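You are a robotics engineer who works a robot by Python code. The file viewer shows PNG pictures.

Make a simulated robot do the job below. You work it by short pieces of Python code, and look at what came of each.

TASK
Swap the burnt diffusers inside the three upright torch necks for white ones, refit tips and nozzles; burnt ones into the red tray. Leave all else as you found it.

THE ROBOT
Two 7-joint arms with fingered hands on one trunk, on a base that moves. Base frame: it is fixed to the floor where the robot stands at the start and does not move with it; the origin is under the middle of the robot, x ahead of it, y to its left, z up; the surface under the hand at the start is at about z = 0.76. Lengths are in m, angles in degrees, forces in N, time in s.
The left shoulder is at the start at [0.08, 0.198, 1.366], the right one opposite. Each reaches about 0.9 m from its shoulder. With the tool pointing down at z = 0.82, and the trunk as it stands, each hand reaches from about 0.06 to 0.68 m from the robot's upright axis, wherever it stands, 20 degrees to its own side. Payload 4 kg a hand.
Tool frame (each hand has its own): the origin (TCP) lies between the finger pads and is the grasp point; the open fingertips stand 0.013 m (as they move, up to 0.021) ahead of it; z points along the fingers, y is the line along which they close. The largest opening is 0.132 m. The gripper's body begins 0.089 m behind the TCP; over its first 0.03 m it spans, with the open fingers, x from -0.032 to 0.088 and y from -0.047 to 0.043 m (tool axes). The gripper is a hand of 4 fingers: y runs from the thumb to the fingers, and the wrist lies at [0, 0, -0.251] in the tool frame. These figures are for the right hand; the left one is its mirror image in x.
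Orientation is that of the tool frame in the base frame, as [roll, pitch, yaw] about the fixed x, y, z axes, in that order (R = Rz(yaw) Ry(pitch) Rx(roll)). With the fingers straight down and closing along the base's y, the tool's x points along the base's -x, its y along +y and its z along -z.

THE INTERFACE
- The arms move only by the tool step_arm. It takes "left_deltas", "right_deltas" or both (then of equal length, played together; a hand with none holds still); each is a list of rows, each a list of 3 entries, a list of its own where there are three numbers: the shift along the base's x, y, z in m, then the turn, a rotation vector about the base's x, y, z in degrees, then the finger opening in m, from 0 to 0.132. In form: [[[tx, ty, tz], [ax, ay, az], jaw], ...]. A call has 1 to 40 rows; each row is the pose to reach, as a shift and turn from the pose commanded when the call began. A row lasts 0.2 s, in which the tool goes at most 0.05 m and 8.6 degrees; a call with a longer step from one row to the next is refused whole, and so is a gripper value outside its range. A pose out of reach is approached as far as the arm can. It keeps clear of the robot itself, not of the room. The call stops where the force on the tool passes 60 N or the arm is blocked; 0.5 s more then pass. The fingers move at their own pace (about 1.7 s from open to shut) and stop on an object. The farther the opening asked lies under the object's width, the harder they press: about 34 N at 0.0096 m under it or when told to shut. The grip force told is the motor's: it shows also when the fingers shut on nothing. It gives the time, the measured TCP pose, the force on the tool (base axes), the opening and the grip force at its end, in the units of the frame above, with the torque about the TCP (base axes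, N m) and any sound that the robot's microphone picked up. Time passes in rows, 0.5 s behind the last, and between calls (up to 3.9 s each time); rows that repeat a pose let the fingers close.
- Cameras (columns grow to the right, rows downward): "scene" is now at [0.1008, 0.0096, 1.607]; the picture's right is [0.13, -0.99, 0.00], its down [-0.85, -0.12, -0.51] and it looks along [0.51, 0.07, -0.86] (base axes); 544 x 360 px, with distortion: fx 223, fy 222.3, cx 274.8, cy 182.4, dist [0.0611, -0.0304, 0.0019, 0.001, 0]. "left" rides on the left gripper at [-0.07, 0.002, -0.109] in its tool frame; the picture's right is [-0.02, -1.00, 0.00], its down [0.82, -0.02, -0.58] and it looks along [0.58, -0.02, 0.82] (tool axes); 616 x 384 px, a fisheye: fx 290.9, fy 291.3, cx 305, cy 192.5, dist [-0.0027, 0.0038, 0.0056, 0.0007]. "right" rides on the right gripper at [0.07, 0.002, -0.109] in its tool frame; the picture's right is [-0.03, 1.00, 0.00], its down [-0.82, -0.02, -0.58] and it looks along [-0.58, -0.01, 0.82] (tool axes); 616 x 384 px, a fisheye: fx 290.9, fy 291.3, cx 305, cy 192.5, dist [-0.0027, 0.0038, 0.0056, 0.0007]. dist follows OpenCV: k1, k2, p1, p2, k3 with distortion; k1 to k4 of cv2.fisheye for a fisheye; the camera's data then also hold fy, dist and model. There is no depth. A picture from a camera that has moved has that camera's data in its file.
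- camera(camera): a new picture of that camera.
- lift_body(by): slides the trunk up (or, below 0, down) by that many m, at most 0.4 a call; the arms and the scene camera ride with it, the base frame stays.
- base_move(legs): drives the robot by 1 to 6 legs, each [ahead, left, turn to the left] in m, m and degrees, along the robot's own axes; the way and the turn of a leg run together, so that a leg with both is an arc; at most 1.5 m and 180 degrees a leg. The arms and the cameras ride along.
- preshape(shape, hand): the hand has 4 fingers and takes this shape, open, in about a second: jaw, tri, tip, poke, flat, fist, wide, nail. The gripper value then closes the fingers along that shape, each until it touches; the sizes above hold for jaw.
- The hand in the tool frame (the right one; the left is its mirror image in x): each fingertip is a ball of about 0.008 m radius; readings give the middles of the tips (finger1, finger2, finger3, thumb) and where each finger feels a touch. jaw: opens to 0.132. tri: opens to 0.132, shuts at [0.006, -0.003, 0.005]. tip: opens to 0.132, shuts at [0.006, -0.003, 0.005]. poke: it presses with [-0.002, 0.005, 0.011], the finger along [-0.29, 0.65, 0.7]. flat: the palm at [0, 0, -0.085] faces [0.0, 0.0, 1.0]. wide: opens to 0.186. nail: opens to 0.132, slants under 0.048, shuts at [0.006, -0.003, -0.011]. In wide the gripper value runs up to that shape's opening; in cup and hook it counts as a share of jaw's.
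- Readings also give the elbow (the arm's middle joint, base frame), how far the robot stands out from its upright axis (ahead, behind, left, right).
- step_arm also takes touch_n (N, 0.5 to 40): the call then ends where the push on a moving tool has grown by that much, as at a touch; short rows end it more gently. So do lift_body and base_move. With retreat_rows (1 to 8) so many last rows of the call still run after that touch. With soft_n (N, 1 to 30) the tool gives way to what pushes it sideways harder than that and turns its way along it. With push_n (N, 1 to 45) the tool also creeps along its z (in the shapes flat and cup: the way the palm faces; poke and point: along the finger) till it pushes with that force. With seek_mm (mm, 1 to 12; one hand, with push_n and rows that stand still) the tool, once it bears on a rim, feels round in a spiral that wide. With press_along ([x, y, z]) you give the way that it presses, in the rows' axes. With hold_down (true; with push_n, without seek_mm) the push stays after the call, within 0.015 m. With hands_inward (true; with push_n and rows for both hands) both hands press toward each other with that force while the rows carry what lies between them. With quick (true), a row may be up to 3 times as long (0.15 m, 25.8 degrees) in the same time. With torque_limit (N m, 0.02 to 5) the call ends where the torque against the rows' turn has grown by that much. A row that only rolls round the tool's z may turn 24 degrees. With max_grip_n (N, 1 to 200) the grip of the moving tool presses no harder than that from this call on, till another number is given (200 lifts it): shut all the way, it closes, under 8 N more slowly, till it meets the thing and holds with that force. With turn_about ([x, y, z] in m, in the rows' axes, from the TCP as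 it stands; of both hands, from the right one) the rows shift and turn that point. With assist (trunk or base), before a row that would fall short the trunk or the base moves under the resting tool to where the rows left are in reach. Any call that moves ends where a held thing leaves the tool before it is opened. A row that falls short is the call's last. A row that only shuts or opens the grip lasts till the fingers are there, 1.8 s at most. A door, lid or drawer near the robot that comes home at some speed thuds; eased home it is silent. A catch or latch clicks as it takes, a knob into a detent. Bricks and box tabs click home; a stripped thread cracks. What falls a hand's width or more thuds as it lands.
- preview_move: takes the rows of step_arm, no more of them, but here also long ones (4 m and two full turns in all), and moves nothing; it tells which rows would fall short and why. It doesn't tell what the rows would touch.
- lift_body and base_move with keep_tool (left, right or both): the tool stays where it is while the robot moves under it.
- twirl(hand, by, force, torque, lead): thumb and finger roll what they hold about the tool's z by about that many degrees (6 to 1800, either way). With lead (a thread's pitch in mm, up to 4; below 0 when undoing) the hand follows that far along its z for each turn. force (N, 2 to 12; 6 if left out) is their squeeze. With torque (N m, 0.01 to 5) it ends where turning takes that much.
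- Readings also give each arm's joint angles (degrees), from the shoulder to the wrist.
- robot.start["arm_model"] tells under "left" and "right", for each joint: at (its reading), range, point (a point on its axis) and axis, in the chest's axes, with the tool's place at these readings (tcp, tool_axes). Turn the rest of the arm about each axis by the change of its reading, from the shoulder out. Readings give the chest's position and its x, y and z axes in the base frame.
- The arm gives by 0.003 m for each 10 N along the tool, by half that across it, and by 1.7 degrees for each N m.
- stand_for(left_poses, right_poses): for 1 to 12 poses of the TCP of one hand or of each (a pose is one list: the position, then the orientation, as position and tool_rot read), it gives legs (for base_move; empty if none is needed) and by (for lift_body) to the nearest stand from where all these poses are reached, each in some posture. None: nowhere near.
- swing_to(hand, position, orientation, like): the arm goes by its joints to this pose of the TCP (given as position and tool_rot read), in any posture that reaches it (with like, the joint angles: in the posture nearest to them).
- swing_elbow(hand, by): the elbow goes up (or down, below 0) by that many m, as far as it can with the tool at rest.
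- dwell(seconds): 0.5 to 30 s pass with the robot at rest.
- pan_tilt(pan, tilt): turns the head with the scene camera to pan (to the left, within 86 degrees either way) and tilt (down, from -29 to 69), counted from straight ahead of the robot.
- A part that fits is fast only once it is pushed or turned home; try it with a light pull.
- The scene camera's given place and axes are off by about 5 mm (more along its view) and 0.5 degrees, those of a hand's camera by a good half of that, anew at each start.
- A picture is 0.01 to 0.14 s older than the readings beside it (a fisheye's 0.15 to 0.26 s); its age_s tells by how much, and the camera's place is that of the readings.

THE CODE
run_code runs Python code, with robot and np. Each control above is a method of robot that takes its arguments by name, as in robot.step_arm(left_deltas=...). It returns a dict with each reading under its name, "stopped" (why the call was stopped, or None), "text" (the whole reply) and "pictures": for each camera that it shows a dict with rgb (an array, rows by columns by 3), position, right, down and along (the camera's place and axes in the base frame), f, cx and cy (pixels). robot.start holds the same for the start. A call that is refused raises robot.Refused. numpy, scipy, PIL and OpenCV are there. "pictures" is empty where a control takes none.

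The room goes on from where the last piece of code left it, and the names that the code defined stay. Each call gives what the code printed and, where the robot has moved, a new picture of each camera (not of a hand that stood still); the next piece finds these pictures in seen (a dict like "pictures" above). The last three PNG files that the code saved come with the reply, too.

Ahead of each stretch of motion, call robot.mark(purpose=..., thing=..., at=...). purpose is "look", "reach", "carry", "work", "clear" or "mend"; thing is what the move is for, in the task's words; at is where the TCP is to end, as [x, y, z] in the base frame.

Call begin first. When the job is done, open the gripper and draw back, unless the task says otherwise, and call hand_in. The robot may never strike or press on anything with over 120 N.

Request:
begin()

```text
The code runs in /workdir/runs/start0.
time_s: 0.0
left_position: [0.3989, 0.2306, 0.9861]
left_tool_rot: [179.9, 0.0, 179.9]
left_ft_force: [0.2, 0.5, -0.6]
left_ft_torque: [0.0, -0.02, 0.01]
left_opening: 0.1321
left_finger_force: 0.0
left_shape: jaw
left_fingertips: [[-0.0179, 0.0739, 0.0047], [0.0175, 0.0739, 0.0045], [0.0178, -0.074, 0.0048], [-0.0177, -0.0731, 0.0043]]
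left_joint angles: [5.9, -48.9, 95.1, 64.5, 56.4, -143.4, 140.6]
left_elbow: [0.0968, 0.2009, 1.1645]
right_position: [0.3691, -0.1223, 0.9874]
right_tool_rot: [-180.0, 0.0, -180.0]
right_ft_force: [-0.4, -0.1, -0.8]
right_ft_torque: [-0.03, -0.01, -0.01]
right_opening: 0.1321
right_finger_force: 0.1
right_shape: jaw
right_fingertips: [[0.0186, 0.0743, 0.0054], [-0.0186, 0.0749, 0.0055], [-0.0176, -0.074, 0.0047], [0.0184, -0.0744, 0.0056]]
right_joint angles: [-14.6, -44.1, 79.8, 81.9, 107.7, 161.9, 32.3]
right_elbow: [0.0911, -0.1943, 1.1298]
trunk travel left (down, up): [-0.775, 0.065]
robot x, y, heading: [-0.0009, 0.0031, 0.0]
stands out: [0.492, 0.275, 0.314, 0.293]
chest position: [0.0023, 0.001, 1.3651]
chest axes: [[1.0, 0.0, -0.001], [0.0, 1.0, -0.0002], [0.001, 0.0002, 1.0]]
head pan, tilt: [7.7, 59.3]
at 0 s; pictures: scene, right, left
```

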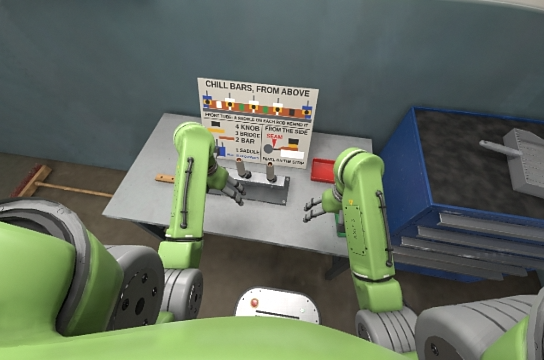

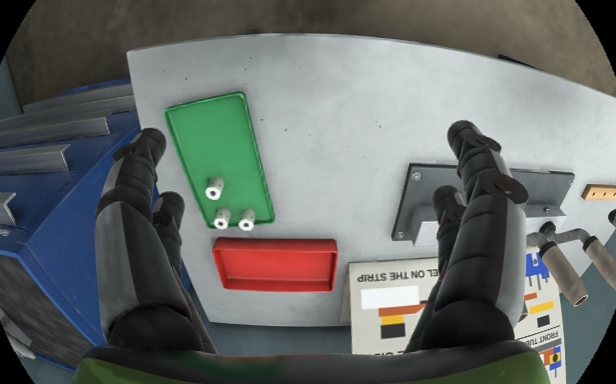

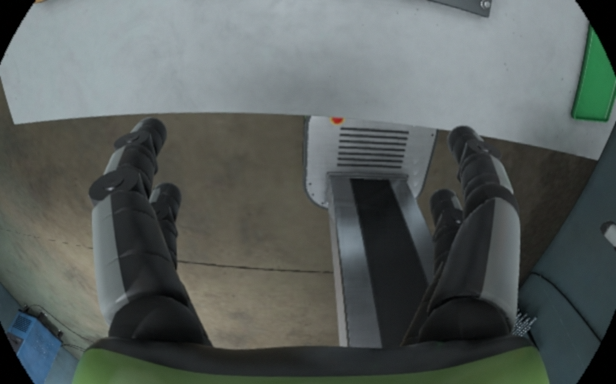

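```python
from PIL import Image
import cv2
print(robot.start.keys())
P=robot.start['pictures']
for k,v in P.items():
    print(k,{a:(b if a!='rgb' else b.shape) for a,b in v.items()})
def up(img,box=None,s=3,name='a.png'):
    im=Image.fromarray(np.asarray(img).astype(np.uint8))
    if box: im=im.crop(box)
    im=im.resize((int(im.width*s),int(im.height*s)),Image.LANCZOS); im.save(name); return im
up(P['scene']['rgb'],(130,60,400,260),5,'s.png')
up(P['right']['rgb'],None,2.5,'r.png')
print(robot.start['arm_model'])
print(robot.start['text'])
```

```text
dict_keys(['stopped', 'text', 'time_s', 'left_position', 'left_tool_rot', 'left_ft_force', 'left_ft_torque', 'left_opening', 'left_finger_force', 'left_shape', 'left_fingertips', 'left_joint angles', 'left_elbow', 'right_position', 'right_tool_rot', 'right_ft_force', 'right_ft_torque', 'right_opening', 'right_finger_force', 'right_shape', 'right_fingertips', 'right_joint angles', 'right_elbow', 'trunk travel left (down, up)', 'robot x, y, heading', 'stands out', 'chest position', 'chest axes', 'head pan, tilt', 'pictures', 'arm_model'])
scene {'position': array([0.1008, 0.0096, 1.607 ]), 'right': array([ 0.1337, -0.991 ,  0.    ]), 'down': array([-0.8523, -0.115 , -0.5102]), 'along': array([ 0.5056,  0.0682, -0.8601]), 'f': 223.0, 'cx': 274.8, 'cy': 182.4, 'fy': 222.3, 'dist': array([ 0.0611, -0.0304,  0.0019,  0.001 ,  0.    ]), 'model': 'radial', 'age_s': 0.048, 'rgb': (360, 544, 3)}
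right {'position': array([ 0.2996, -0.1217,  1.0957]), 'right': array([ 2.710e-02,  9.997e-01, -2.000e-04]), 'down': array([ 0.8166, -0.022 ,  0.5768]), 'along': array([ 0.5765, -0.0158, -0.817 ]), 'f': 290.9, 'cx': 305.0, 'cy': 192.5, 'fy': 291.3, 'dist': array([-0.0027,  0.0038,  0.0056,  0.0007]), 'model': 'fisheye', 'age_s': 0.227, 'rgb': (384, 616, 3)}
left {'position': array([0.4664, 0.2335, 1.0954]), 'right': array([ 2.450e-02, -9.997e-01, -9.000e-04]), 'down': array([-0.8161, -0.0205,  0.5777]), 'along': array([-0.5775, -0.0134, -0.8162]), 'f': 290.9, 'cx': 305.0, 'cy': 192.5, 'fy': 291.3, 'dist': array([-0.0027,  0.0038,  0.0056,  0.0007]), 'model': 'fisheye', 'age_s': 0.243, 'rgb': (384, 616, 3)}
{'left': {'at': [5.88, -48.94, 95.11, 64.48, 56.44, -143.36, 140.56], 'range': [[-107.0, 107.0], [-66.0, 124.0], [-26.0, 95.0], [2.0, 147.0], [-164.0, 164.0], [-164.0, 164.0], [-172.0, 172.0]], 'point': [[0.0785, 0.1973, 0.1003], [0.0786, 0.1973, 0.0002], [-0.0473, 0.1844, -0.1102], [0.0982, 0.1993, -0.2003], [0.2017, 0.21, -0.1995], [0.3947, 0.2299, -0.1262], [0.3949, 0.23, -0.1962]], 'axis': [[-0.001, -0.0002, 1.0], [0.1025, -0.9947, -0.0001], [0.1025, -0.9947, -0.0001], [0.1025, -0.9947, -0.0001], [-0.9305, -0.0958, -0.3535], [-0.6701, -0.5503, 0.4981], [-0.0021, -0.0012, 1.0]], 'slides': [False, False, False, False, False, False, False], 'tcp': [0.3953, 0.2302, -0.3775], 'tool_axes': [[-1.0, 0.0006, -0.0021], [0.0006, 1.0, 0.0012], [0.0021, 0.0012, -1.0]]}, 'right': {'at': [-14.61, -44.07, 79.76, 81.87, 107.67, 161.9, 32.28], 'range': [[-107.0, 107.0], [-66.0, 124.0], [-26.0, 95.0], [2.0, 147.0], [-164.0, 164.0], [-164.0, 164.0], [-172.0, 172.0]], 'point': [[0.0785, -0.1978, 0.1002], [0.0786, -0.1977, 0.0002], [-0.0343, -0.2272, -0.1206], [0.0889, -0.1951, -0.2358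], [0.1888, -0.169, -0.2225], [0.3667, -0.1227, -0.1263], [0.3668, -0.1227, -0.1963]], 'axis': [[0.001, 0.0002, -1.0], [0.2522, -0.9677, 0.0001], [0.2522, -0.9677, 0.0001], [0.2522, -0.9677, 0.0001], [0.8573, 0.2235, 0.4637], [0.7328, 0.4625, -0.4991], [0.0013, 0.0003, -1.0]], 'slides': [False, False, False, False, False, False, False], 'tcp': [0.367, -0.1226, -0.3776], 'tool_axes': [[-1.0, 0.0001, -0.0013], [0.0001, 1.0, 0.0003], [0.0013, 0.0003, -1.0]]}}
time_s: 0.0
left_position: [0.3989, 0.2306, 0.9861]
left_tool_rot: [179.9, 0.0, 179.9]
left_ft_force: [0.2, 0.5, -0.6]
left_ft_torque: [0.0, -0.02, 0.01]
left_opening: 0.1321
left_finger_force: 0.0
left_shape: jaw
left_fingertips: [[-0.0179, 0.0739, 0.0047], [0.0175, 0.0739, 0.0045], [0.0178, -0.074, 0.0048], [-0.0177, -0.0731, 0.0043]]
left_joint angles: [5.9, -48.9, 95.1, 64.5, 56.4, -143.4, 140.6]
left_elbow: [0.0968, 0.2009, 1.1645]
right_position: [0.3691, -0.1223, 0.9874]
right_tool_rot: [-180.0, 0.0, -180.0]
right_ft_force: [-0.4, -0.1, -0.8]
right_ft_torque: [-0.03, -0.01, -0.01]
right_opening: 0.1321
right_finger_force: 0.1
right_shape: jaw
right_fingertips: [[0.0186, 0.0743, 0.0054], [-0.0186, 0.0749, 0.0055], [-0.0176, -0.074, 0.0047], [0.0184, -0.0744, 0.0056]]
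right_joint angles: [-14.6, -44.1, 79.8, 81.9, 107.7, 161.9, 32.3]
right_elbow: [0.0911, -0.1943, 1.1298]
trunk travel left (down, up): [-0.775, 0.065]
robot x, y, heading: [-0.0009, 0.0031, 0.0]
stands out: [0.492, 0.275, 0.314, 0.293]
chest position: [0.0023, 0.001, 1.3651]
chest axes: [[1.0, 0.0, -0.001], [0.0, 1.0, -0.0002], [0.001, 0.0002, 1.0]]
head pan, tilt: [7.7, 59.3]
at 0 s; pictures: s.png, r.png
```

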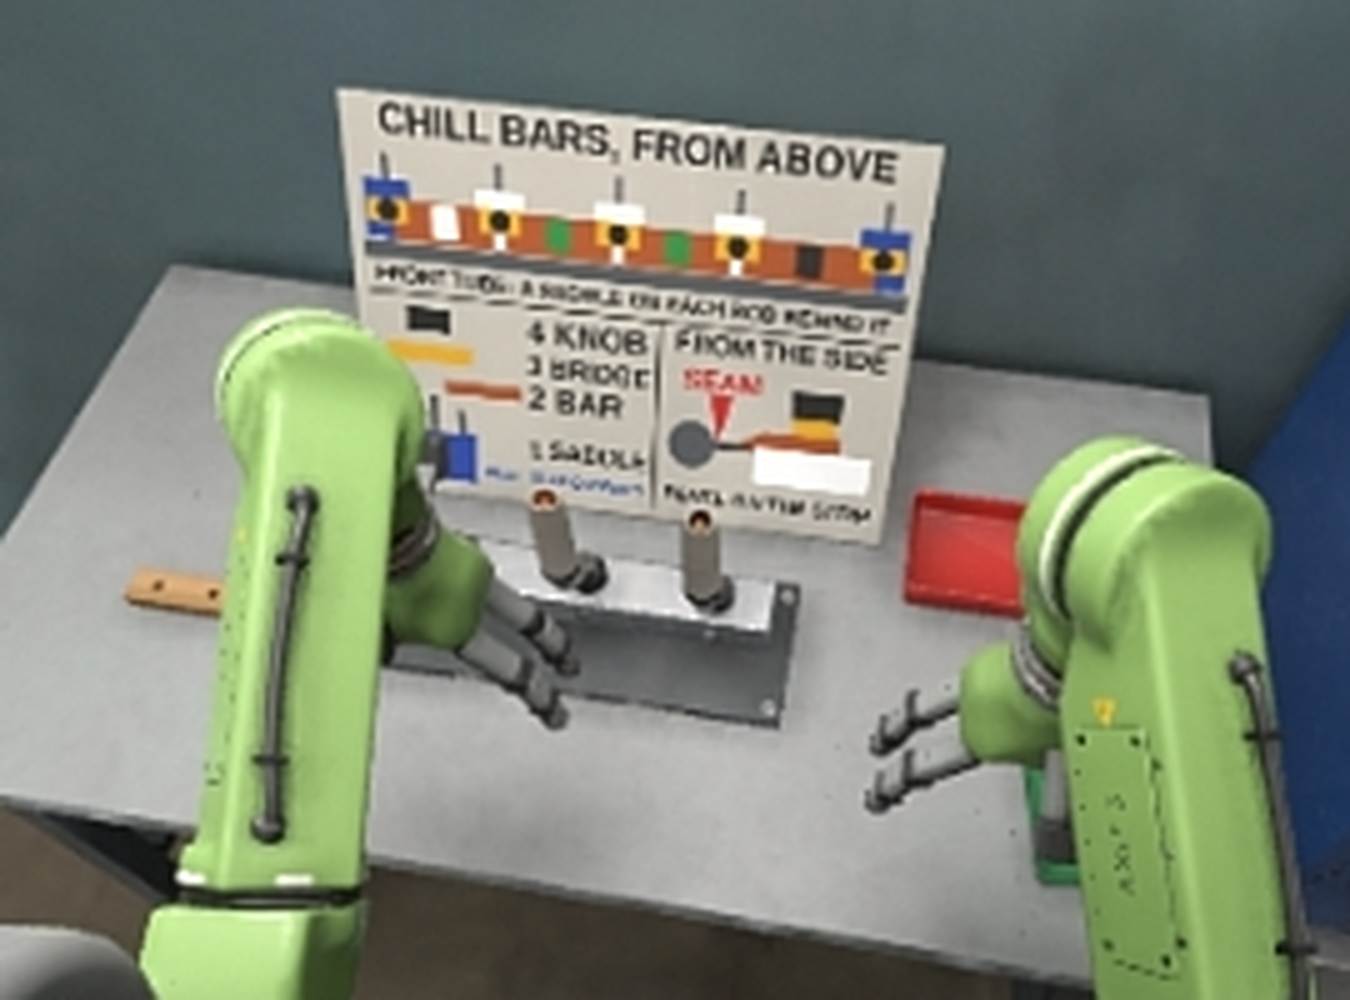

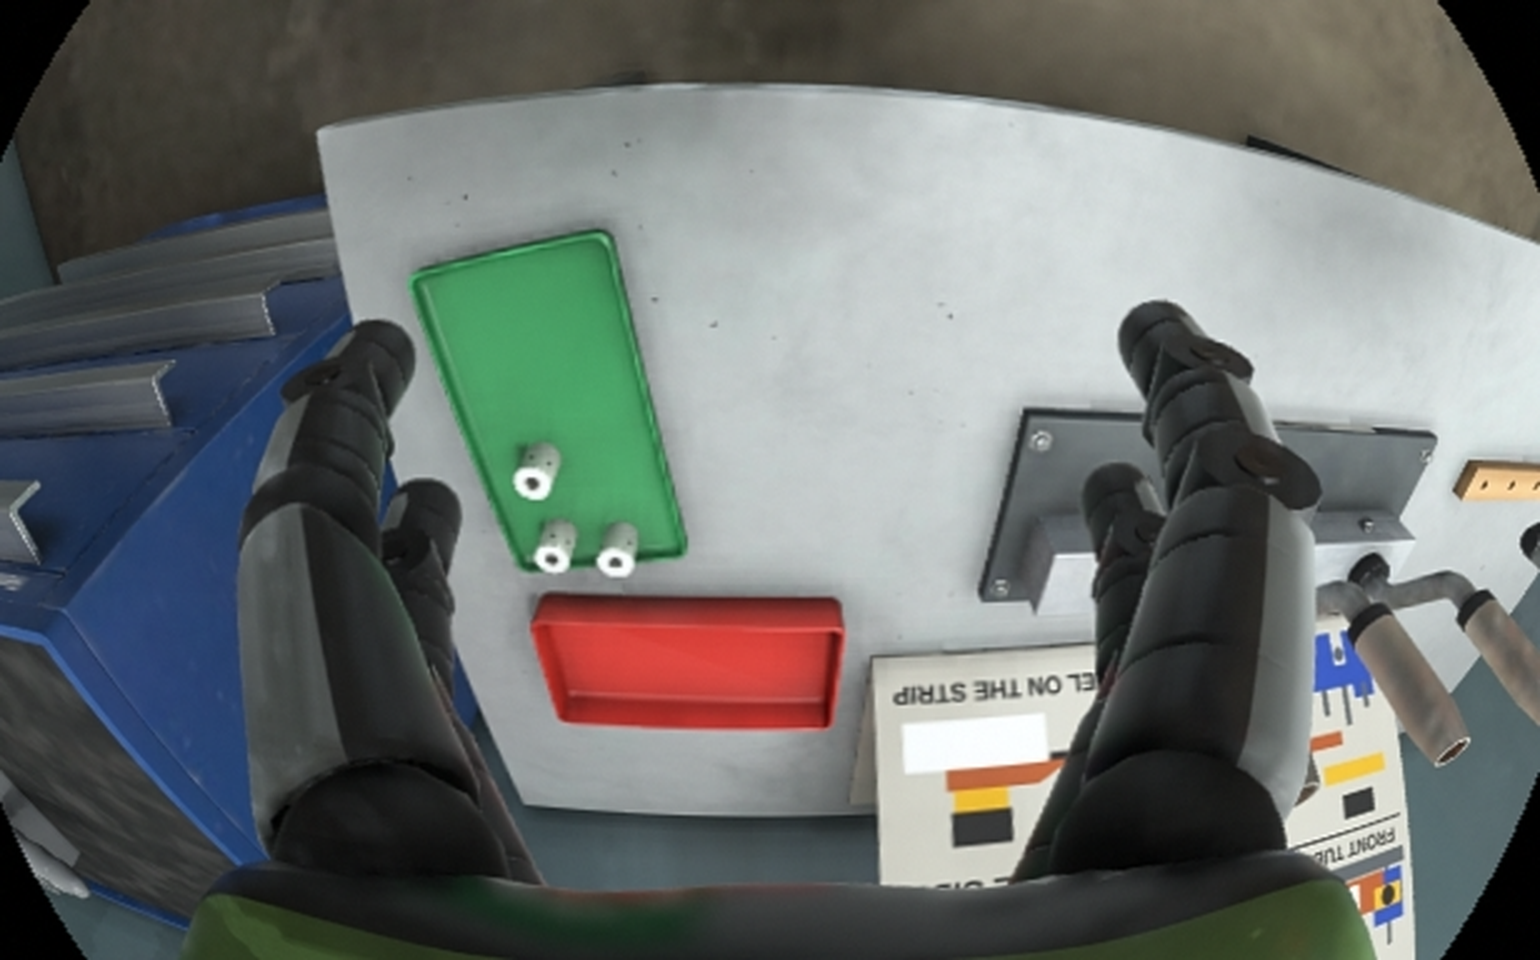

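```python
from scipy.spatial.transform import Rotation as Rot
def ray(p,u,v):
    K=np.array([[p['f'],0,p['cx']],[0,p['fy'],p['cy']],[0,0,1.]])
    pt=np.array([[[u,v]]],float)
    if p['model']=='fisheye': n=cv2.fisheye.undistortPoints(pt,K,np.array(p['dist'],float))[0,0]
    else: n=cv2.undistortPoints(pt,K,np.array(p['dist'],float))[0,0]
    d=n[0]*np.array(p['right'])+n[1]*np.array(p['down'])+np.array(p['along'])
    return np.array(p['position'],float),d/np.linalg.norm(d)
def proj(p,X):
    X=np.atleast_2d(np.array(X,float))-p['position']
    C=np.stack([X@p['right'],X@p['down'],X@p['along']],1)
    K=np.array([[p['f'],0,p['cx']],[0,p['fy'],p['cy']],[0,0,1.]])
    if p['model']=='fisheye': uv=cv2.fisheye.projectPoints(C[None],np.zeros(3),np.zeros(3),K,np.array(p['dist'],float))[0][0]
    else: uv=cv2.projectPoints(C,np.zeros(3),np.zeros(3),K,np.array(p['dist'],float))[0][:,0]
    return uv
def onz(p,u,v,z):
    o,d=ray(p,u,v); return o+d*(z-o[2])/d[2]
def tri(obs):
    A=np.zeros((3,3));b=np.zeros(3);R=[]
    for p,u,v in obs:
        o,d=ray(p,u,v);M=np.eye(3)-np.outer(d,d);A+=M;b+=M@o;R.append((o,M))
    X=np.linalg.solve(A,b)
    return X,[float(np.linalg.norm(M@(X-o))) for o,M in R]
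np.set_printoptions(precision=4,suppress=True)
S0,R0,L0=P['scene'],P['right'],P['left']
s=lambda x,y:(S0,130+(x+.5)/5-.5,60+(y+.5)/5-.5)
r=lambda x,y:(R0,(x+.5)/2.5-.5,(y+.5)/2.5-.5)
print('bolt near right',tri([s(769,707),r(1040,440)]))
print('bolt far right',tri([s(788,596),r(1000,588)]))
print('mid nozzle top',tri([s(544,497),r(1454,751)]))
print('right nozzle top',tri([s(700,520),r(1305,790)]))
print('red near left top corner',tri([s(906,598),r(843,628)]))
print('table far right',tri([s(1207,397),r(525,803)]))
for n,a in dict(w1=(533,483),w2=(552,558),w3=(616,563)).items(): print(n,onz(*r(*a),0.79),onz(*r(*a),0.80))
for a in [(412,275),(608,230),(688,552),(522,572),(532,625),(843,628),(835,727),(556,722),(1456,493),(1467,462),(1484,485),(1511,485),(1536,485),(1024,408),(1437,432),(979,600),(318,131)]: print(a,onz(*r(*a),0.77))
for a in [(158,585),(213,594),(125,595),(135,568)]: print(a,onz(*s(*a),0.78))
up(R0['rgb'],(440,130,616,340),7,'r.png')
up(R0['rgb'],(150,140,300,260),8,'r2.png')
up(L0['rgb'],None,2,'l.png')
```

```text
bolt near right (array([0.5107, 0.029 , 0.763 ]), [0.0009769809146165831, 0.0009769809146166902])
bolt far right (array([0.6223, 0.0243, 0.764 ]), [0.000151012856350257, 0.00015101285635016887])
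mid nozzle top (array([0.5373, 0.1947, 0.9911]), [0.0012854294610990832, 0.0012854294610990487])
right nozzle top (array([0.532 , 0.087 , 0.9906]), [0.002267140078816415, 0.002267140078816486])
red near left top corner (array([ 0.6172, -0.0793,  0.7949]), [0.0039986765801791006, 0.003998676580179115])
table far right (array([ 0.9083, -0.3635,  0.7605]), [0.004302625104411192, 0.004302625104411182])
w1 [ 0.5127 -0.2503  0.79  ] [ 0.5057 -0.2461  0.8   ]
w2 [ 0.5655 -0.2506  0.79  ] [ 0.5568 -0.2464  0.8   ]
w3 [ 0.5694 -0.213   0.79  ] [ 0.5606 -0.21    0.8   ]
(412, 275) [ 0.3979 -0.3006  0.77  ]
(608, 230) [ 0.3854 -0.1958  0.77  ]
(688, 552) [ 0.5789 -0.1739  0.77  ]
(522, 572) [ 0.5946 -0.2818  0.77  ]
(532, 625) [ 0.6429 -0.2869  0.77  ]
(843, 628) [ 0.6471 -0.0792  0.77  ]
(835, 727) [ 0.7585 -0.0796  0.77  ]
(556, 722) [ 0.7538 -0.2958  0.77  ]
(1456, 493) [0.5555 0.4349 0.77  ]
(1467, 462) [0.5251 0.4285 0.77  ]
(1484, 485) [0.5487 0.4744 0.77  ]
(1511, 485) [0.5502 0.523  0.77  ]
(1536, 485) [0.5516 0.5726 0.77  ]
(1024, 408) [0.4848 0.0127 0.77  ]
(1437, 432) [0.498  0.3663 0.77  ]
(979, 600) [0.6265 0.0091 0.77  ]
(318, 131) [ 0.3156 -0.3382  0.77  ]
(158, 585) [0.5507 0.5664 0.78  ]
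(213, 594) [0.5481 0.5167 0.78  ]
(125, 595) [0.5373 0.59   0.78  ]
(135, 568) [0.5649 0.5927 0.78  ]
at 0 s; pictures: r.png, r2.png, l.png
```

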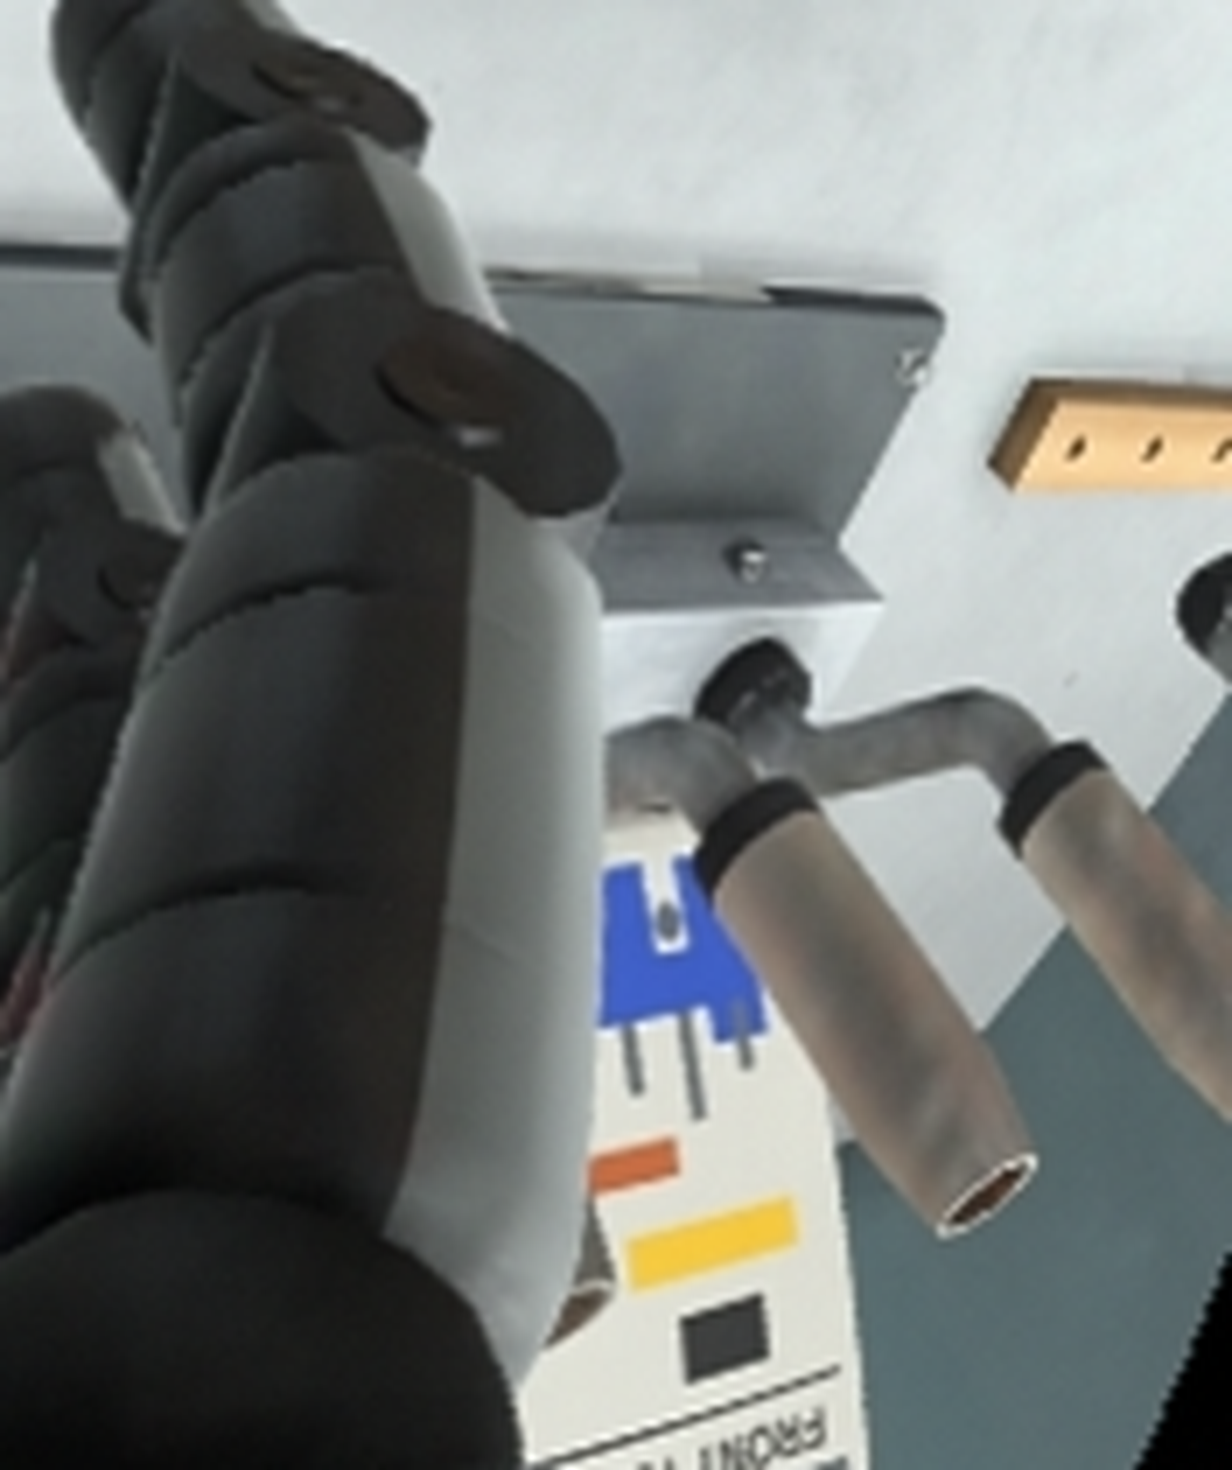

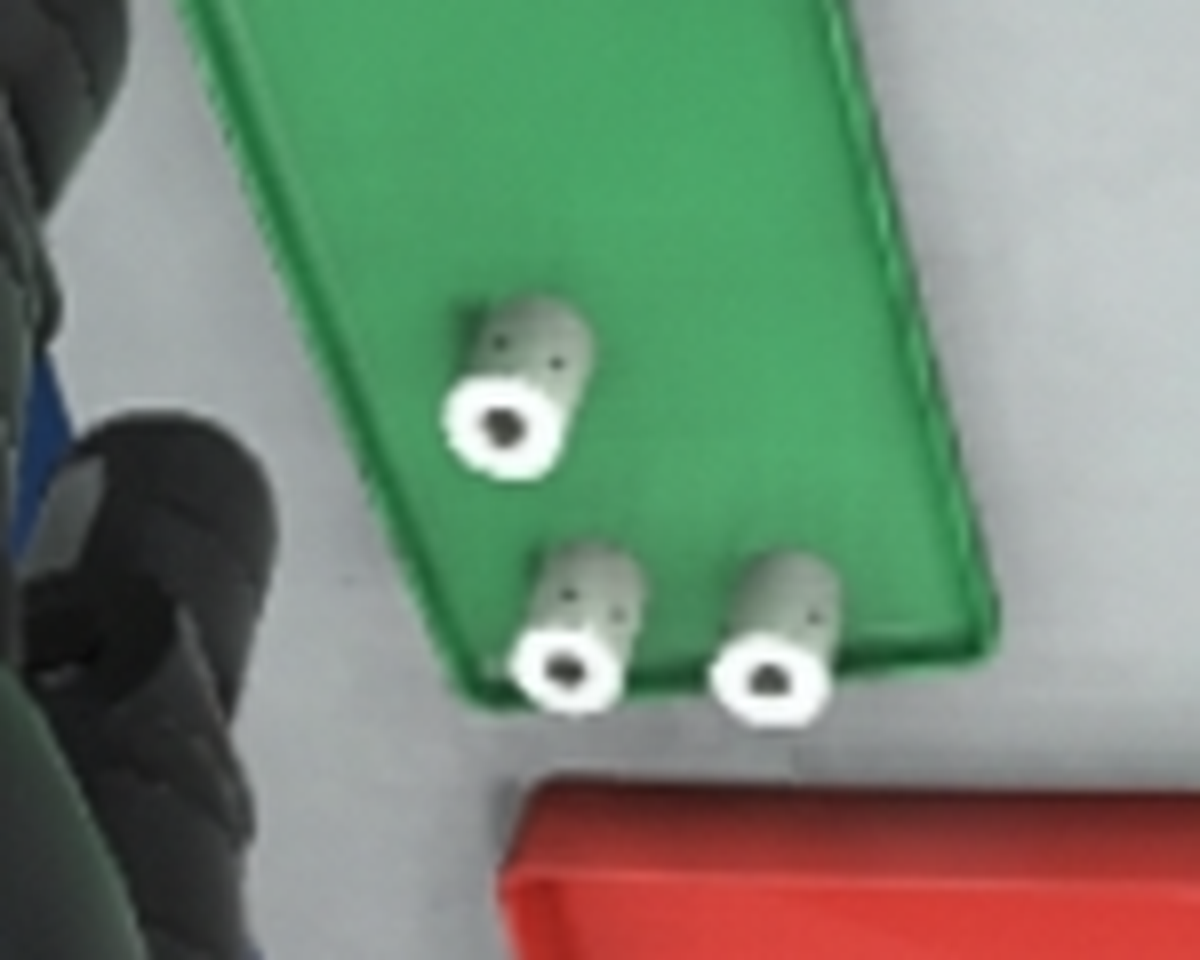

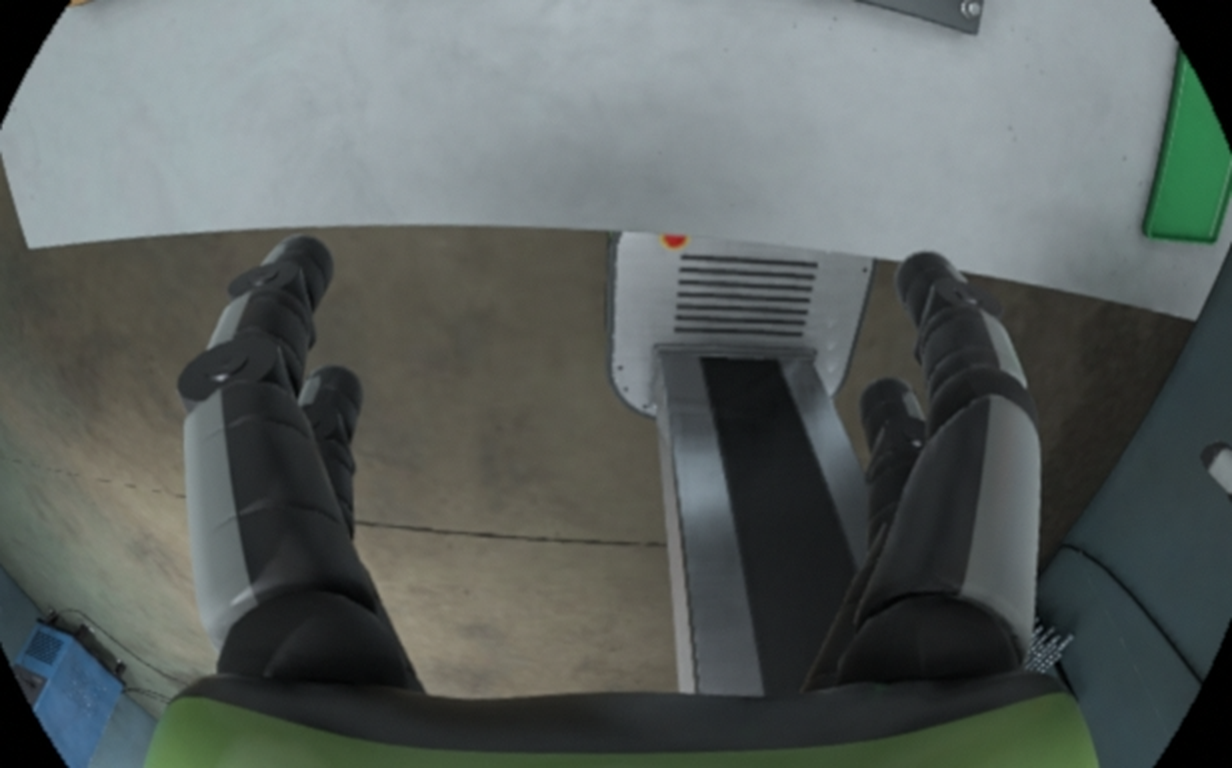

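```python
print('card bottom right',tri([s(880,545),r(873,658)]))
print('card white patch',tri([s(868,495),r(902,722)]), tri([s(752,482),r(1046,713)]))
print('card black knob',tri([s(818,406),r(982,828)]), tri([s(428,320),r(1358,802)]))
print('blue saddle top left',tri([s(387,208),r(1387,895)]))
def pose(res,h): return np.array(res[h+'_position']),Rot.from_euler('xyz',res[h+'_tool_rot'],degrees=True)
for h,pos,rv in [('left',[0.46,0.28,1.06],-180),('left',[0.532,0.087,1.08],-180),('left',[0.54,0.30,1.1],-180),('left',[0.44,0.42,0.82],-180),('right',[0.54,0.30,1.0],0),('right',[0.54,0.30,0.93],0),('right',[0.66,-0.18,0.81],0),('right',[0.56,-0.25,0.78],0)]:
    p,R=pose(robot.start,h)
    d=np.array(pos)-p
    rows=[[(d*t).tolist(),[0,0,rv*t],0.05] for t in (0.25,0.5,0.75,1)]
    print(h,pos,robot.preview_move(**{h+'_deltas':rows})['text'],'\n')
print(robot.stand_for(left_poses=[[0.532,0.087,1.08,180,0,0],[0.54,0.30,1.1,180,0,0],[0.44,0.42,0.82,180,0,0]],right_poses=[[0.54,0.30,1.0,180,0,180],[0.54,0.30,0.93,180,0,180],[0.66,-0.18,0.81,180,0,180],[0.56,-0.25,0.78,180,0,180]])['text'])
```

```text
card bottom right (array([ 0.6935, -0.0539,  0.7566]), [0.0006310383551834249, 0.000631038355183511])
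card white patch (array([ 0.7176, -0.0361,  0.7975]), [1.3479606481432938e-05, 1.3479606481396292e-05]) (array([0.7141, 0.069 , 0.8026]), [0.0004038543197731404, 0.00040385431977314057])
card black knob (array([0.7543, 0.0169, 0.8682]), [0.0006913764534344927, 0.0006913764534345228]) (array([0.7747, 0.3607, 0.9026]), [4.406106042172389e-05, 4.406106042169138e-05])
blue saddle top left (array([0.8195, 0.3887, 0.9799]), [0.00010481743827078347, 0.00010481743827100695])
left [0.46, 0.28, 1.06] left hand would fall short: row 4 (row 4: joint 3, 6 at its end (1 is at the shoulder); short by 0.023 m and 38.0 degrees; the last pose is in reach with the trunk moved by 0.05 m; with assist the robot looks for a place from which the rows are in reach)
left fingertips at the last pose, as now bent (base frame): [[0.439, 0.206, 1.056], [0.475, 0.206, 1.056], [0.475, 0.354, 1.056], [0.439, 0.354, 1.056]] 

left [0.532, 0.087, 1.08] every row is in reach
left fingertips at the last pose, as now bent (base frame): [[0.511, 0.013, 1.076], [0.547, 0.013, 1.076], [0.547, 0.161, 1.076], [0.511, 0.161, 1.076]] 

left [0.54, 0.3, 1.1] every row is in reach
left fingertips at the last pose, as now bent (base frame): [[0.519, 0.226, 1.096], [0.555, 0.226, 1.096], [0.555, 0.374, 1.096], [0.519, 0.374, 1.096]] 

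left [0.44, 0.42, 0.82] every row is in reach
left fingertips at the last pose, as now bent (base frame): [[0.419, 0.346, 0.816], [0.455, 0.346, 0.816], [0.455, 0.494, 0.816], [0.419, 0.494, 0.816]] 

right [0.54, 0.3, 1.0] right hand would fall short: row 4 (row 4: the arm would meet the other arm; short by 0.074 m and 0.0 degrees; no clear posture reaches the last pose from here; it does with the base 0.0 m ahead and 0.2 to the left; with assist the robot looks for a place from which the rows are in reach)
right fingertips at the last pose, as now bent (base frame): [[0.521, 0.374, 0.995], [0.557, 0.374, 0.995], [0.557, 0.226, 0.995], [0.521, 0.226, 0.995]] 

right [0.54, 0.3, 0.93] right hand would fall short: row 4 (row 4: the arm would meet the other arm; short by 0.093 m and 0.0 degrees; no clear posture reaches the last pose from here; it does with the base 0.071 m ahead and 0.071 to the left and the trunk moved by -0.3; with assist the robot looks for a place from which the rows are in reach)
right fingertips at the last pose, as now bent (base frame): [[0.521, 0.374, 0.925], [0.557, 0.374, 0.925], [0.557, 0.226, 0.925], [0.521, 0.226, 0.925]] 

right [0.66, -0.18, 0.81] right hand would fall short: row 4 (row 4: the arm is stretched; short by 0.008 m and 0.0 degrees; the last pose is in reach with the trunk moved by -0.15 m; with assist the robot looks for a place from which the rows are in reach)
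right fingertips at the last pose, as now bent (base frame): [[0.641, -0.106, 0.805], [0.677, -0.106, 0.805], [0.677, -0.254, 0.805], [0.641, -0.254, 0.805]] 

right [0.56, -0.25, 0.78] every row is in reach
right fingertips at the last pose, as now bent (base frame): [[0.541, -0.176, 0.775], [0.577, -0.176, 0.775], [0.577, -0.324, 0.775], [0.541, -0.324, 0.775]] 

legs: [[0.075, 0.15, 0.0], [0.0, 0.0, 30.0]]
by: 0.0
at 0 s; pictures: scene
```

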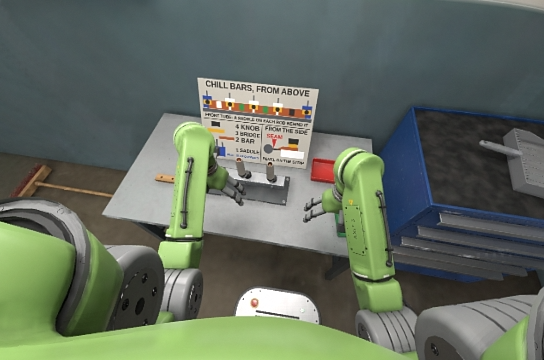

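```python
from scipy.optimize import least_squares
AM=robot.start['arm_model']
def fk(h,q):
    m=AM[h];T=np.eye(4);pts=[]
    for i in range(7):
        a=np.array(m['axis'][i]);p=np.array(m['point'][i])
        pts.append(T[:3,:3]@p+T[:3,3])
        Rm=Rot.from_rotvec(a/np.linalg.norm(a)*np.radians(q[i]-m['at'][i])).as_matrix()
        Ti=np.eye(4);Ti[:3,:3]=Rm;Ti[:3,3]=p-Rm@p;T=T@Ti
    return T[:3,:3]@np.array(m['tcp'])+T[:3,3],T[:3,:3]@np.array(m['tool_axes']).T,np.array(pts)
def ik(h,pos,yaw,chest,q0=None):
    m=AM[h];lo,hi=np.array(m['range']).T
    Rt=Rot.from_euler('xyz',[180,0,yaw],degrees=True).as_matrix()
    q0=np.clip(np.array(m['at'] if q0 is None else q0,float),lo+1,hi-1)
    def f(q):
        p,R,_=fk(h,q)
        return np.r_[(p+chest-pos)*1000,Rot.from_matrix(R@Rt.T).as_rotvec()*300,0.02*((q-(lo+hi)/2)/((hi-lo)/2))**4*30]
    o=least_squares(f,q0,bounds=(lo,hi),max_nfev=60)
    return o.x,np.linalg.norm(o.fun[:3]),np.min(np.minimum(o.x-lo,hi-o.x))
tests=[('left',[0.532,0.087,1.08],0),('left',[0.532,0.087,0.96],0),('left',[0.54,0.30,1.08],0),('left',[0.54,0.30,0.96],0),('left',[0.47,0.42,0.82],0),('left',[0.53,0.47,1.03],0),
('right',[0.54,0.30,1.02],180),('right',[0.54,0.30,0.93],180),('right',[0.532,0.087,1.02],180),('right',[0.67,-0.15,0.79],180),('right',[0.56,-0.25,0.78],180),('right',[0.51,-0.25,0.78],180)]
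for off in [(0,0,0),(0.05,0.08,0),(0.0,0.13,0),(0.05,0.13,0.0),(0.08,0.1,0.04)]:
    ch=np.array([0.0023,0.001,1.3651])+off
    print(off)
    for h,p,y in tests:
        q0=None if h=='right' else np.array(AM[h]['at'])-[0,0,0,0,0,0,180]
        q,e,mg=ik(h,np.array(p),y,ch,q0); print('  ',h,p,np.round(q),round(e,1),round(mg))
```

```text
(0, 0, 0)
   left [0.532, 0.087, 1.08] [ -14.    2.   87.   27.   68. -157.   -8.] 0.0 7
   left [0.532, 0.087, 0.96] [ -14.   -3.   73.   34.   48. -131.  -28.] 0.0 22
   left [0.54, 0.3, 1.08] [  12.    4.   86.   26.   66. -155.  -36.] 0.0 9
   left [0.54, 0.3, 0.96] [  12.   -2.   72.   33.   47. -130.  -55.] 0.0 23
   left [0.47, 0.42, 0.82] [  30.   -3.   53.   37.   34. -107.  -86.] 0.0 35
   left [0.53, 0.47, 1.03] [  31.   18.   65.   24.   52. -138.  -69.] 0.0 22
   right [0.54, 0.3, 1.02] [-47.  82. -12.  19. 148. 103. 105.] 21.4 14
   right [0.54, 0.3, 0.93] [-47.  74. -12.  19. 153.  91. 110.] 33.3 11
   right [0.532, 0.087, 1.02] [-32.  21.  59.  28. 128. 137.  70.] 0.0 26
   right [0.67, -0.15, 0.79] [ -5.  61. -12.  19. 158.  77.  73.] 17.8 6
   right [0.56, -0.25, 0.78] [  6.  24.   4.  60. 146. 106.  50.] 0.0 18
   right [0.51, -0.25, 0.78] [  7.  10.  13.  69. 144. 112.  46.] 0.0 20
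(0.05, 0.08, 0)
   left [0.532, 0.087, 1.08] [ -26.   -4.   90.   31.   72. -162.    8.] 0.0 2
   left [0.532, 0.087, 0.96] [ -26.   -9.   75.   40.   50. -134.  -15.] 0.0 20
   left [0.54, 0.3, 1.08] [   3.  -15.   95.   39.   74. -164.  -19.] 8.9 0
   left [0.54, 0.3, 0.96] [   3.  -19.   77.   50.   53. -139.  -40.] 0.0 18
   left [0.47, 0.42, 0.82] [  23.  -25.   64.   52.   36. -110.  -77.] 0.0 31
   left [0.53, 0.47, 1.03] [  26.   -8.   83.   38.   62. -151.  -53.] 0.0 12
   right [0.54, 0.3, 1.02] [-46.  40.  33.  32. 131. 134.  86.] 0.0 30
   right [0.54, 0.3, 0.93] [-46.  47.   5.  46. 138. 121.  94.] 0.0 26
   right [0.532, 0.087, 1.02] [-27.  -6.  80.  38. 120. 148.  57.] 0.0 15
   right [0.67, -0.15, 0.79] [  4.  41.  -0.  38. 152.  94.  58.] 0.0 12
   right [0.56, -0.25, 0.78] [ 17.  14.  10.  66. 144. 110.  37.] 0.0 20
   right [0.51, -0.25, 0.78] [ 19.  -1.  23.  70. 143. 113.  34.] 0.0 21
(0.0, 0.13, 0)
   left [0.532, 0.087, 1.08] [ -28.   17.   75.   20.   60. -148.   -2.] 0.0 16
   left [0.532, 0.087, 0.96] [ -28.   12.   61.   29.   45. -127.  -17.] 0.0 27
   left [0.54, 0.3, 1.08] [  -4.    1.   88.   28.   69. -158.  -18.] 0.0 6
   left [0.54, 0.3, 0.96] [  -4.   -5.   74.   36.   48. -132.  -38.] 0.0 21
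   left [0.47, 0.42, 0.82] [  13.  -18.   64.   42.   34. -108.  -69.] 0.0 31
   left [0.53, 0.47, 1.03] [  18.    1.   80.   31.   58. -145.  -50.] 0.0 15
   right [0.54, 0.3, 1.02] [-39.  42.  31.  32. 131. 133.  79.] 0.0 30
   right [0.54, 0.3, 0.93] [-39.  48.   4.  44. 139. 120.  88.] 0.0 25
   right [0.532, 0.087, 1.02] [-19.   2.  76.  32. 124. 143.  53.] 0.0 19
   right [0.67, -0.15, 0.79] [  8.  61. -12.  19. 158.  77.  60.] 20.2 6
   right [0.56, -0.25, 0.78] [ 21.  32.   2.  48. 149. 100.  38.] 0.0 15
   right [0.51, -0.25, 0.78] [ 23.  20.   5.  64. 145. 109.  32.] 0.0 19
(0.05, 0.13, 0.0)
   left [0.532, 0.087, 1.08] [ -31.    3.   86.   27.   67. -156.    8.] 0.0 8
   left [0.532, 0.087, 0.96] [ -31.   -2.   72.   34.   47. -130.  -12.] 0.0 23
   left [0.54, 0.3, 1.08] [  -4.  -15.   95.   39.   74. -164.  -12.] 8.7 0
   left [0.54, 0.3, 0.96] [  -4.  -18.   77.   50.   53. -139.  -33.] 0.0 18
   left [0.47, 0.42, 0.82] [  15.  -28.   63.   57.   36. -112.  -69.] 0.0 32
   left [0.53, 0.47, 1.03] [  20.  -13.   85.   43.   66. -154.  -44.] 0.0 10
   right [0.54, 0.3, 1.02] [-42.  27.  52.  29. 129. 136.  81.] 0.0 27
   right [0.54, 0.3, 0.93] [-42.  30.  25.  47. 135. 127.  87.] 0.0 29
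   right [0.532, 0.087, 1.02] [-21. -12.  82.  43. 117. 152.  48.] 0.0 12
   right [0.67, -0.15, 0.79] [  9.  44.  -1.  35. 153.  92.  54.] 0.0 11
   right [0.56, -0.25, 0.78] [ 23.  20.   5.  64. 145. 109.  32.] 0.0 19
   right [0.51, -0.25, 0.78] [ 26.   5.  19.  68. 143. 112.  28.] 0.0 21
(0.08, 0.1, 0.04)
   left [0.532, 0.087, 1.08] [ -30.  -12.   86.   41.   67. -156.    7.] 0.0 8
   left [0.532, 0.087, 0.96] [ -30.  -14.   72.   43.   45. -127.  -15.] 0.0 23
   left [0.54, 0.3, 1.08] [   0.  -27.   92.   52.   74. -164.  -16.] 0.0 0
   left [0.54, 0.3, 0.96] [   0.  -26.   74.   57.   49. -132.  -42.] 0.0 21
   left [0.47, 0.42, 0.82] [  21.  -27.   53.   62.   34. -106.  -78.] 0.0 39
   left [0.53, 0.47, 1.03] [  25.  -19.   81.   50.   59. -147.  -56.] 0.0 14
   right [0.54, 0.3, 1.02] [-46.  26.  44.  34. 132. 132.  88.] 0.0 32
   right [0.54, 0.3, 0.93] [-46.  37.   7.  55. 138. 122.  94.] 0.0 26
   right [0.532, 0.087, 1.02] [-26. -17.  78.  50. 123. 144.  59.] 0.0 17
   right [0.67, -0.15, 0.79] [  6.  36.   0.  39. 154.  89.  58.] 0.0 10
   right [0.56, -0.25, 0.78] [ 21.  11.  10.  63. 148. 102.  37.] 0.0 16
   right [0.51, -0.25, 0.78] [ 24.  -1.  17.  70. 147. 104.  33.] 0.0 17
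at 0 s; pictures: none, as the robot has not moved
```

```python
print(onz(S0,283,289,0.25),onz(S0,283,289,0.15), onz(*s(700,912),0.76))
robot.mark(purpose='reach',thing='nozzle of the left torch neck',at=[0.44,0.33,0.986])
res=robot.base_move(legs=[[0.04,0.10,0]])
print(res['text'])
res=robot.preshape(shape='tri',hand='left')
print(res['text'])
```

```text
[ 0.2336 -0.0173  0.25  ] [ 0.2434 -0.0193  0.15  ] [0.3349 0.0611 0.76  ]
time_s: 1.9
left_position: [0.4392, 0.336, 0.985]
left_tool_rot: [-179.9, -0.2, 179.9]
left_ft_force: [-0.1, -1.2, 0.5]
left_ft_torque: [-0.01, -0.02, 0.01]
left_opening: 0.1321
left_finger_force: 0.0
left_shape: jaw
left_fingertips: [[-0.0179, 0.0739, 0.0047], [0.0175, 0.0739, 0.0045], [0.0178, -0.074, 0.0048], [-0.0177, -0.0731, 0.0043]]
left_joint angles: [5.9, -49.0, 95.2, 64.4, 56.5, -143.4, 140.6]
left_elbow: [0.1395, 0.3008, 1.1649]
right_position: [0.4096, -0.018, 0.987]
right_tool_rot: [-179.9, -0.1, -180.0]
right_ft_force: [0.1, -0.5, -0.5]
right_ft_torque: [0.0, 0.01, -0.02]
right_opening: 0.1321
right_finger_force: 0.1
right_shape: jaw
right_fingertips: [[0.0186, 0.0743, 0.0054], [-0.0186, 0.0749, 0.0055], [-0.0176, -0.074, 0.0047], [0.0184, -0.0744, 0.0056]]
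right_joint angles: [-14.6, -44.2, 80.0, 81.7, 107.6, 162.0, 32.2]
right_elbow: [0.1329, -0.0933, 1.1324]
trunk travel left (down, up): [-0.775, 0.065]
robot x, y, heading: [0.0408, 0.0993, 0.1]
stands out: [0.492, 0.275, 0.315, 0.291]
chest position: [0.0428, 0.1049, 1.3647]
chest axes: [[1.0, 0.0001, -0.0017], [-0.0001, 1.0, -0.0019], [0.0017, 0.0019, 1.0]]
head pan, tilt: [7.7, 59.3]
time_s: 2.8
left_position: [0.4374, 0.3323, 0.9873]
left_tool_rot: [179.9, -0.1, -180.0]
left_ft_force: [0.5, -1.0, -0.3]
left_ft_torque: [0.02, 0.0, -0.01]
left_opening: 0.1321
left_finger_force: 0.0
left_shape: tri
left_fingertips: [[-0.0179, 0.0739, 0.0047], [0.0175, 0.0739, 0.0045], [0.0178, -0.074, 0.0048], [-0.0177, -0.0731, 0.0043]]
left_joint angles: [5.9, -48.9, 95.2, 64.4, 56.5, -143.4, 140.6]
left_elbow: [0.1394, 0.3037, 1.1656]
right_position: [0.41, -0.0212, 0.9873]
right_tool_rot: [-180.0, -0.1, -180.0]
right_ft_force: [-0.6, 0.9, 0.2]
right_ft_torque: [-0.01, -0.01, -0.01]
right_opening: 0.1321
right_finger_force: 0.0
right_shape: jaw
right_fingertips: [[0.0186, 0.0743, 0.0054], [-0.0186, 0.0749, 0.0055], [-0.0176, -0.074, 0.0047], [0.0184, -0.0744, 0.0056]]
right_joint angles: [-14.6, -44.1, 79.9, 81.7, 107.6, 162.0, 32.2]
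right_elbow: [0.1329, -0.0933, 1.1324]
trunk travel left (down, up): [-0.775, 0.065]
robot x, y, heading: [0.0406, 0.099, 0.1]
stands out: [0.492, 0.275, 0.314, 0.293]
chest position: [0.0429, 0.1028, 1.3663]
chest axes: [[1.0, 0.0, -0.0009], [0.0, 1.0, 0.0002], [0.0009, -0.0002, 1.0]]
head pan, tilt: [7.7, 59.3]
at 3 s; pictures: scene, right, left
```

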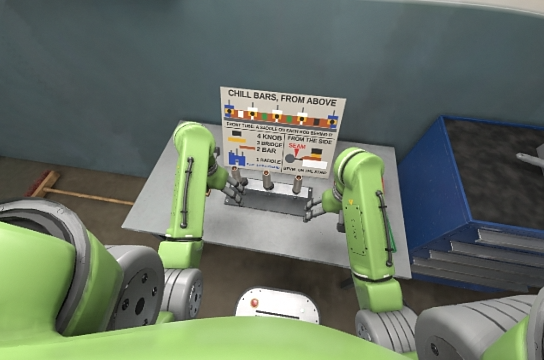

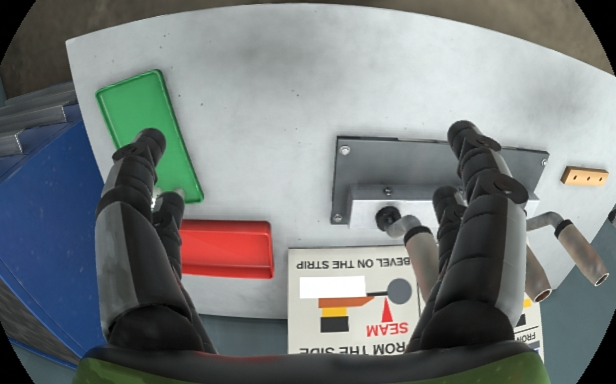

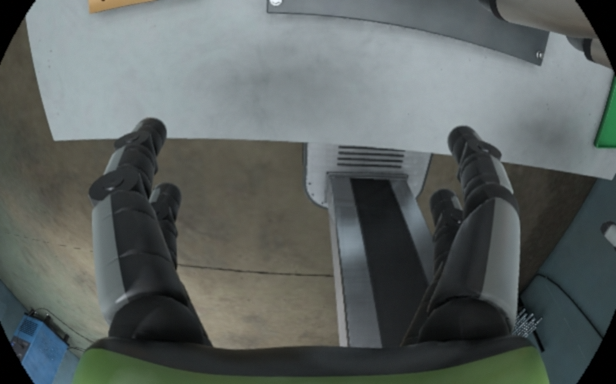

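```python
S1,R1,L1=seen['scene'],seen['right'],seen['left']
last=res
up(S1['rgb'],(210,150,330,225),11,'s.png')
up(R1['rgb'],(360,160,616,320),6,'r.png')
up(L1['rgb'],(440,0,616,90),6,'l.png')
print(proj(R1,[[0.5373,0.1947,0.9911]]),proj(S1,[[0.5373,0.1947,0.9911],[0.532,0.087,0.9906]]))
```

```text
[[541.556  294.8617]] [[265.9033 172.5497]
 [298.3769 177.666 ]]
at 3 s; pictures: s.png, r.png, l.png
```

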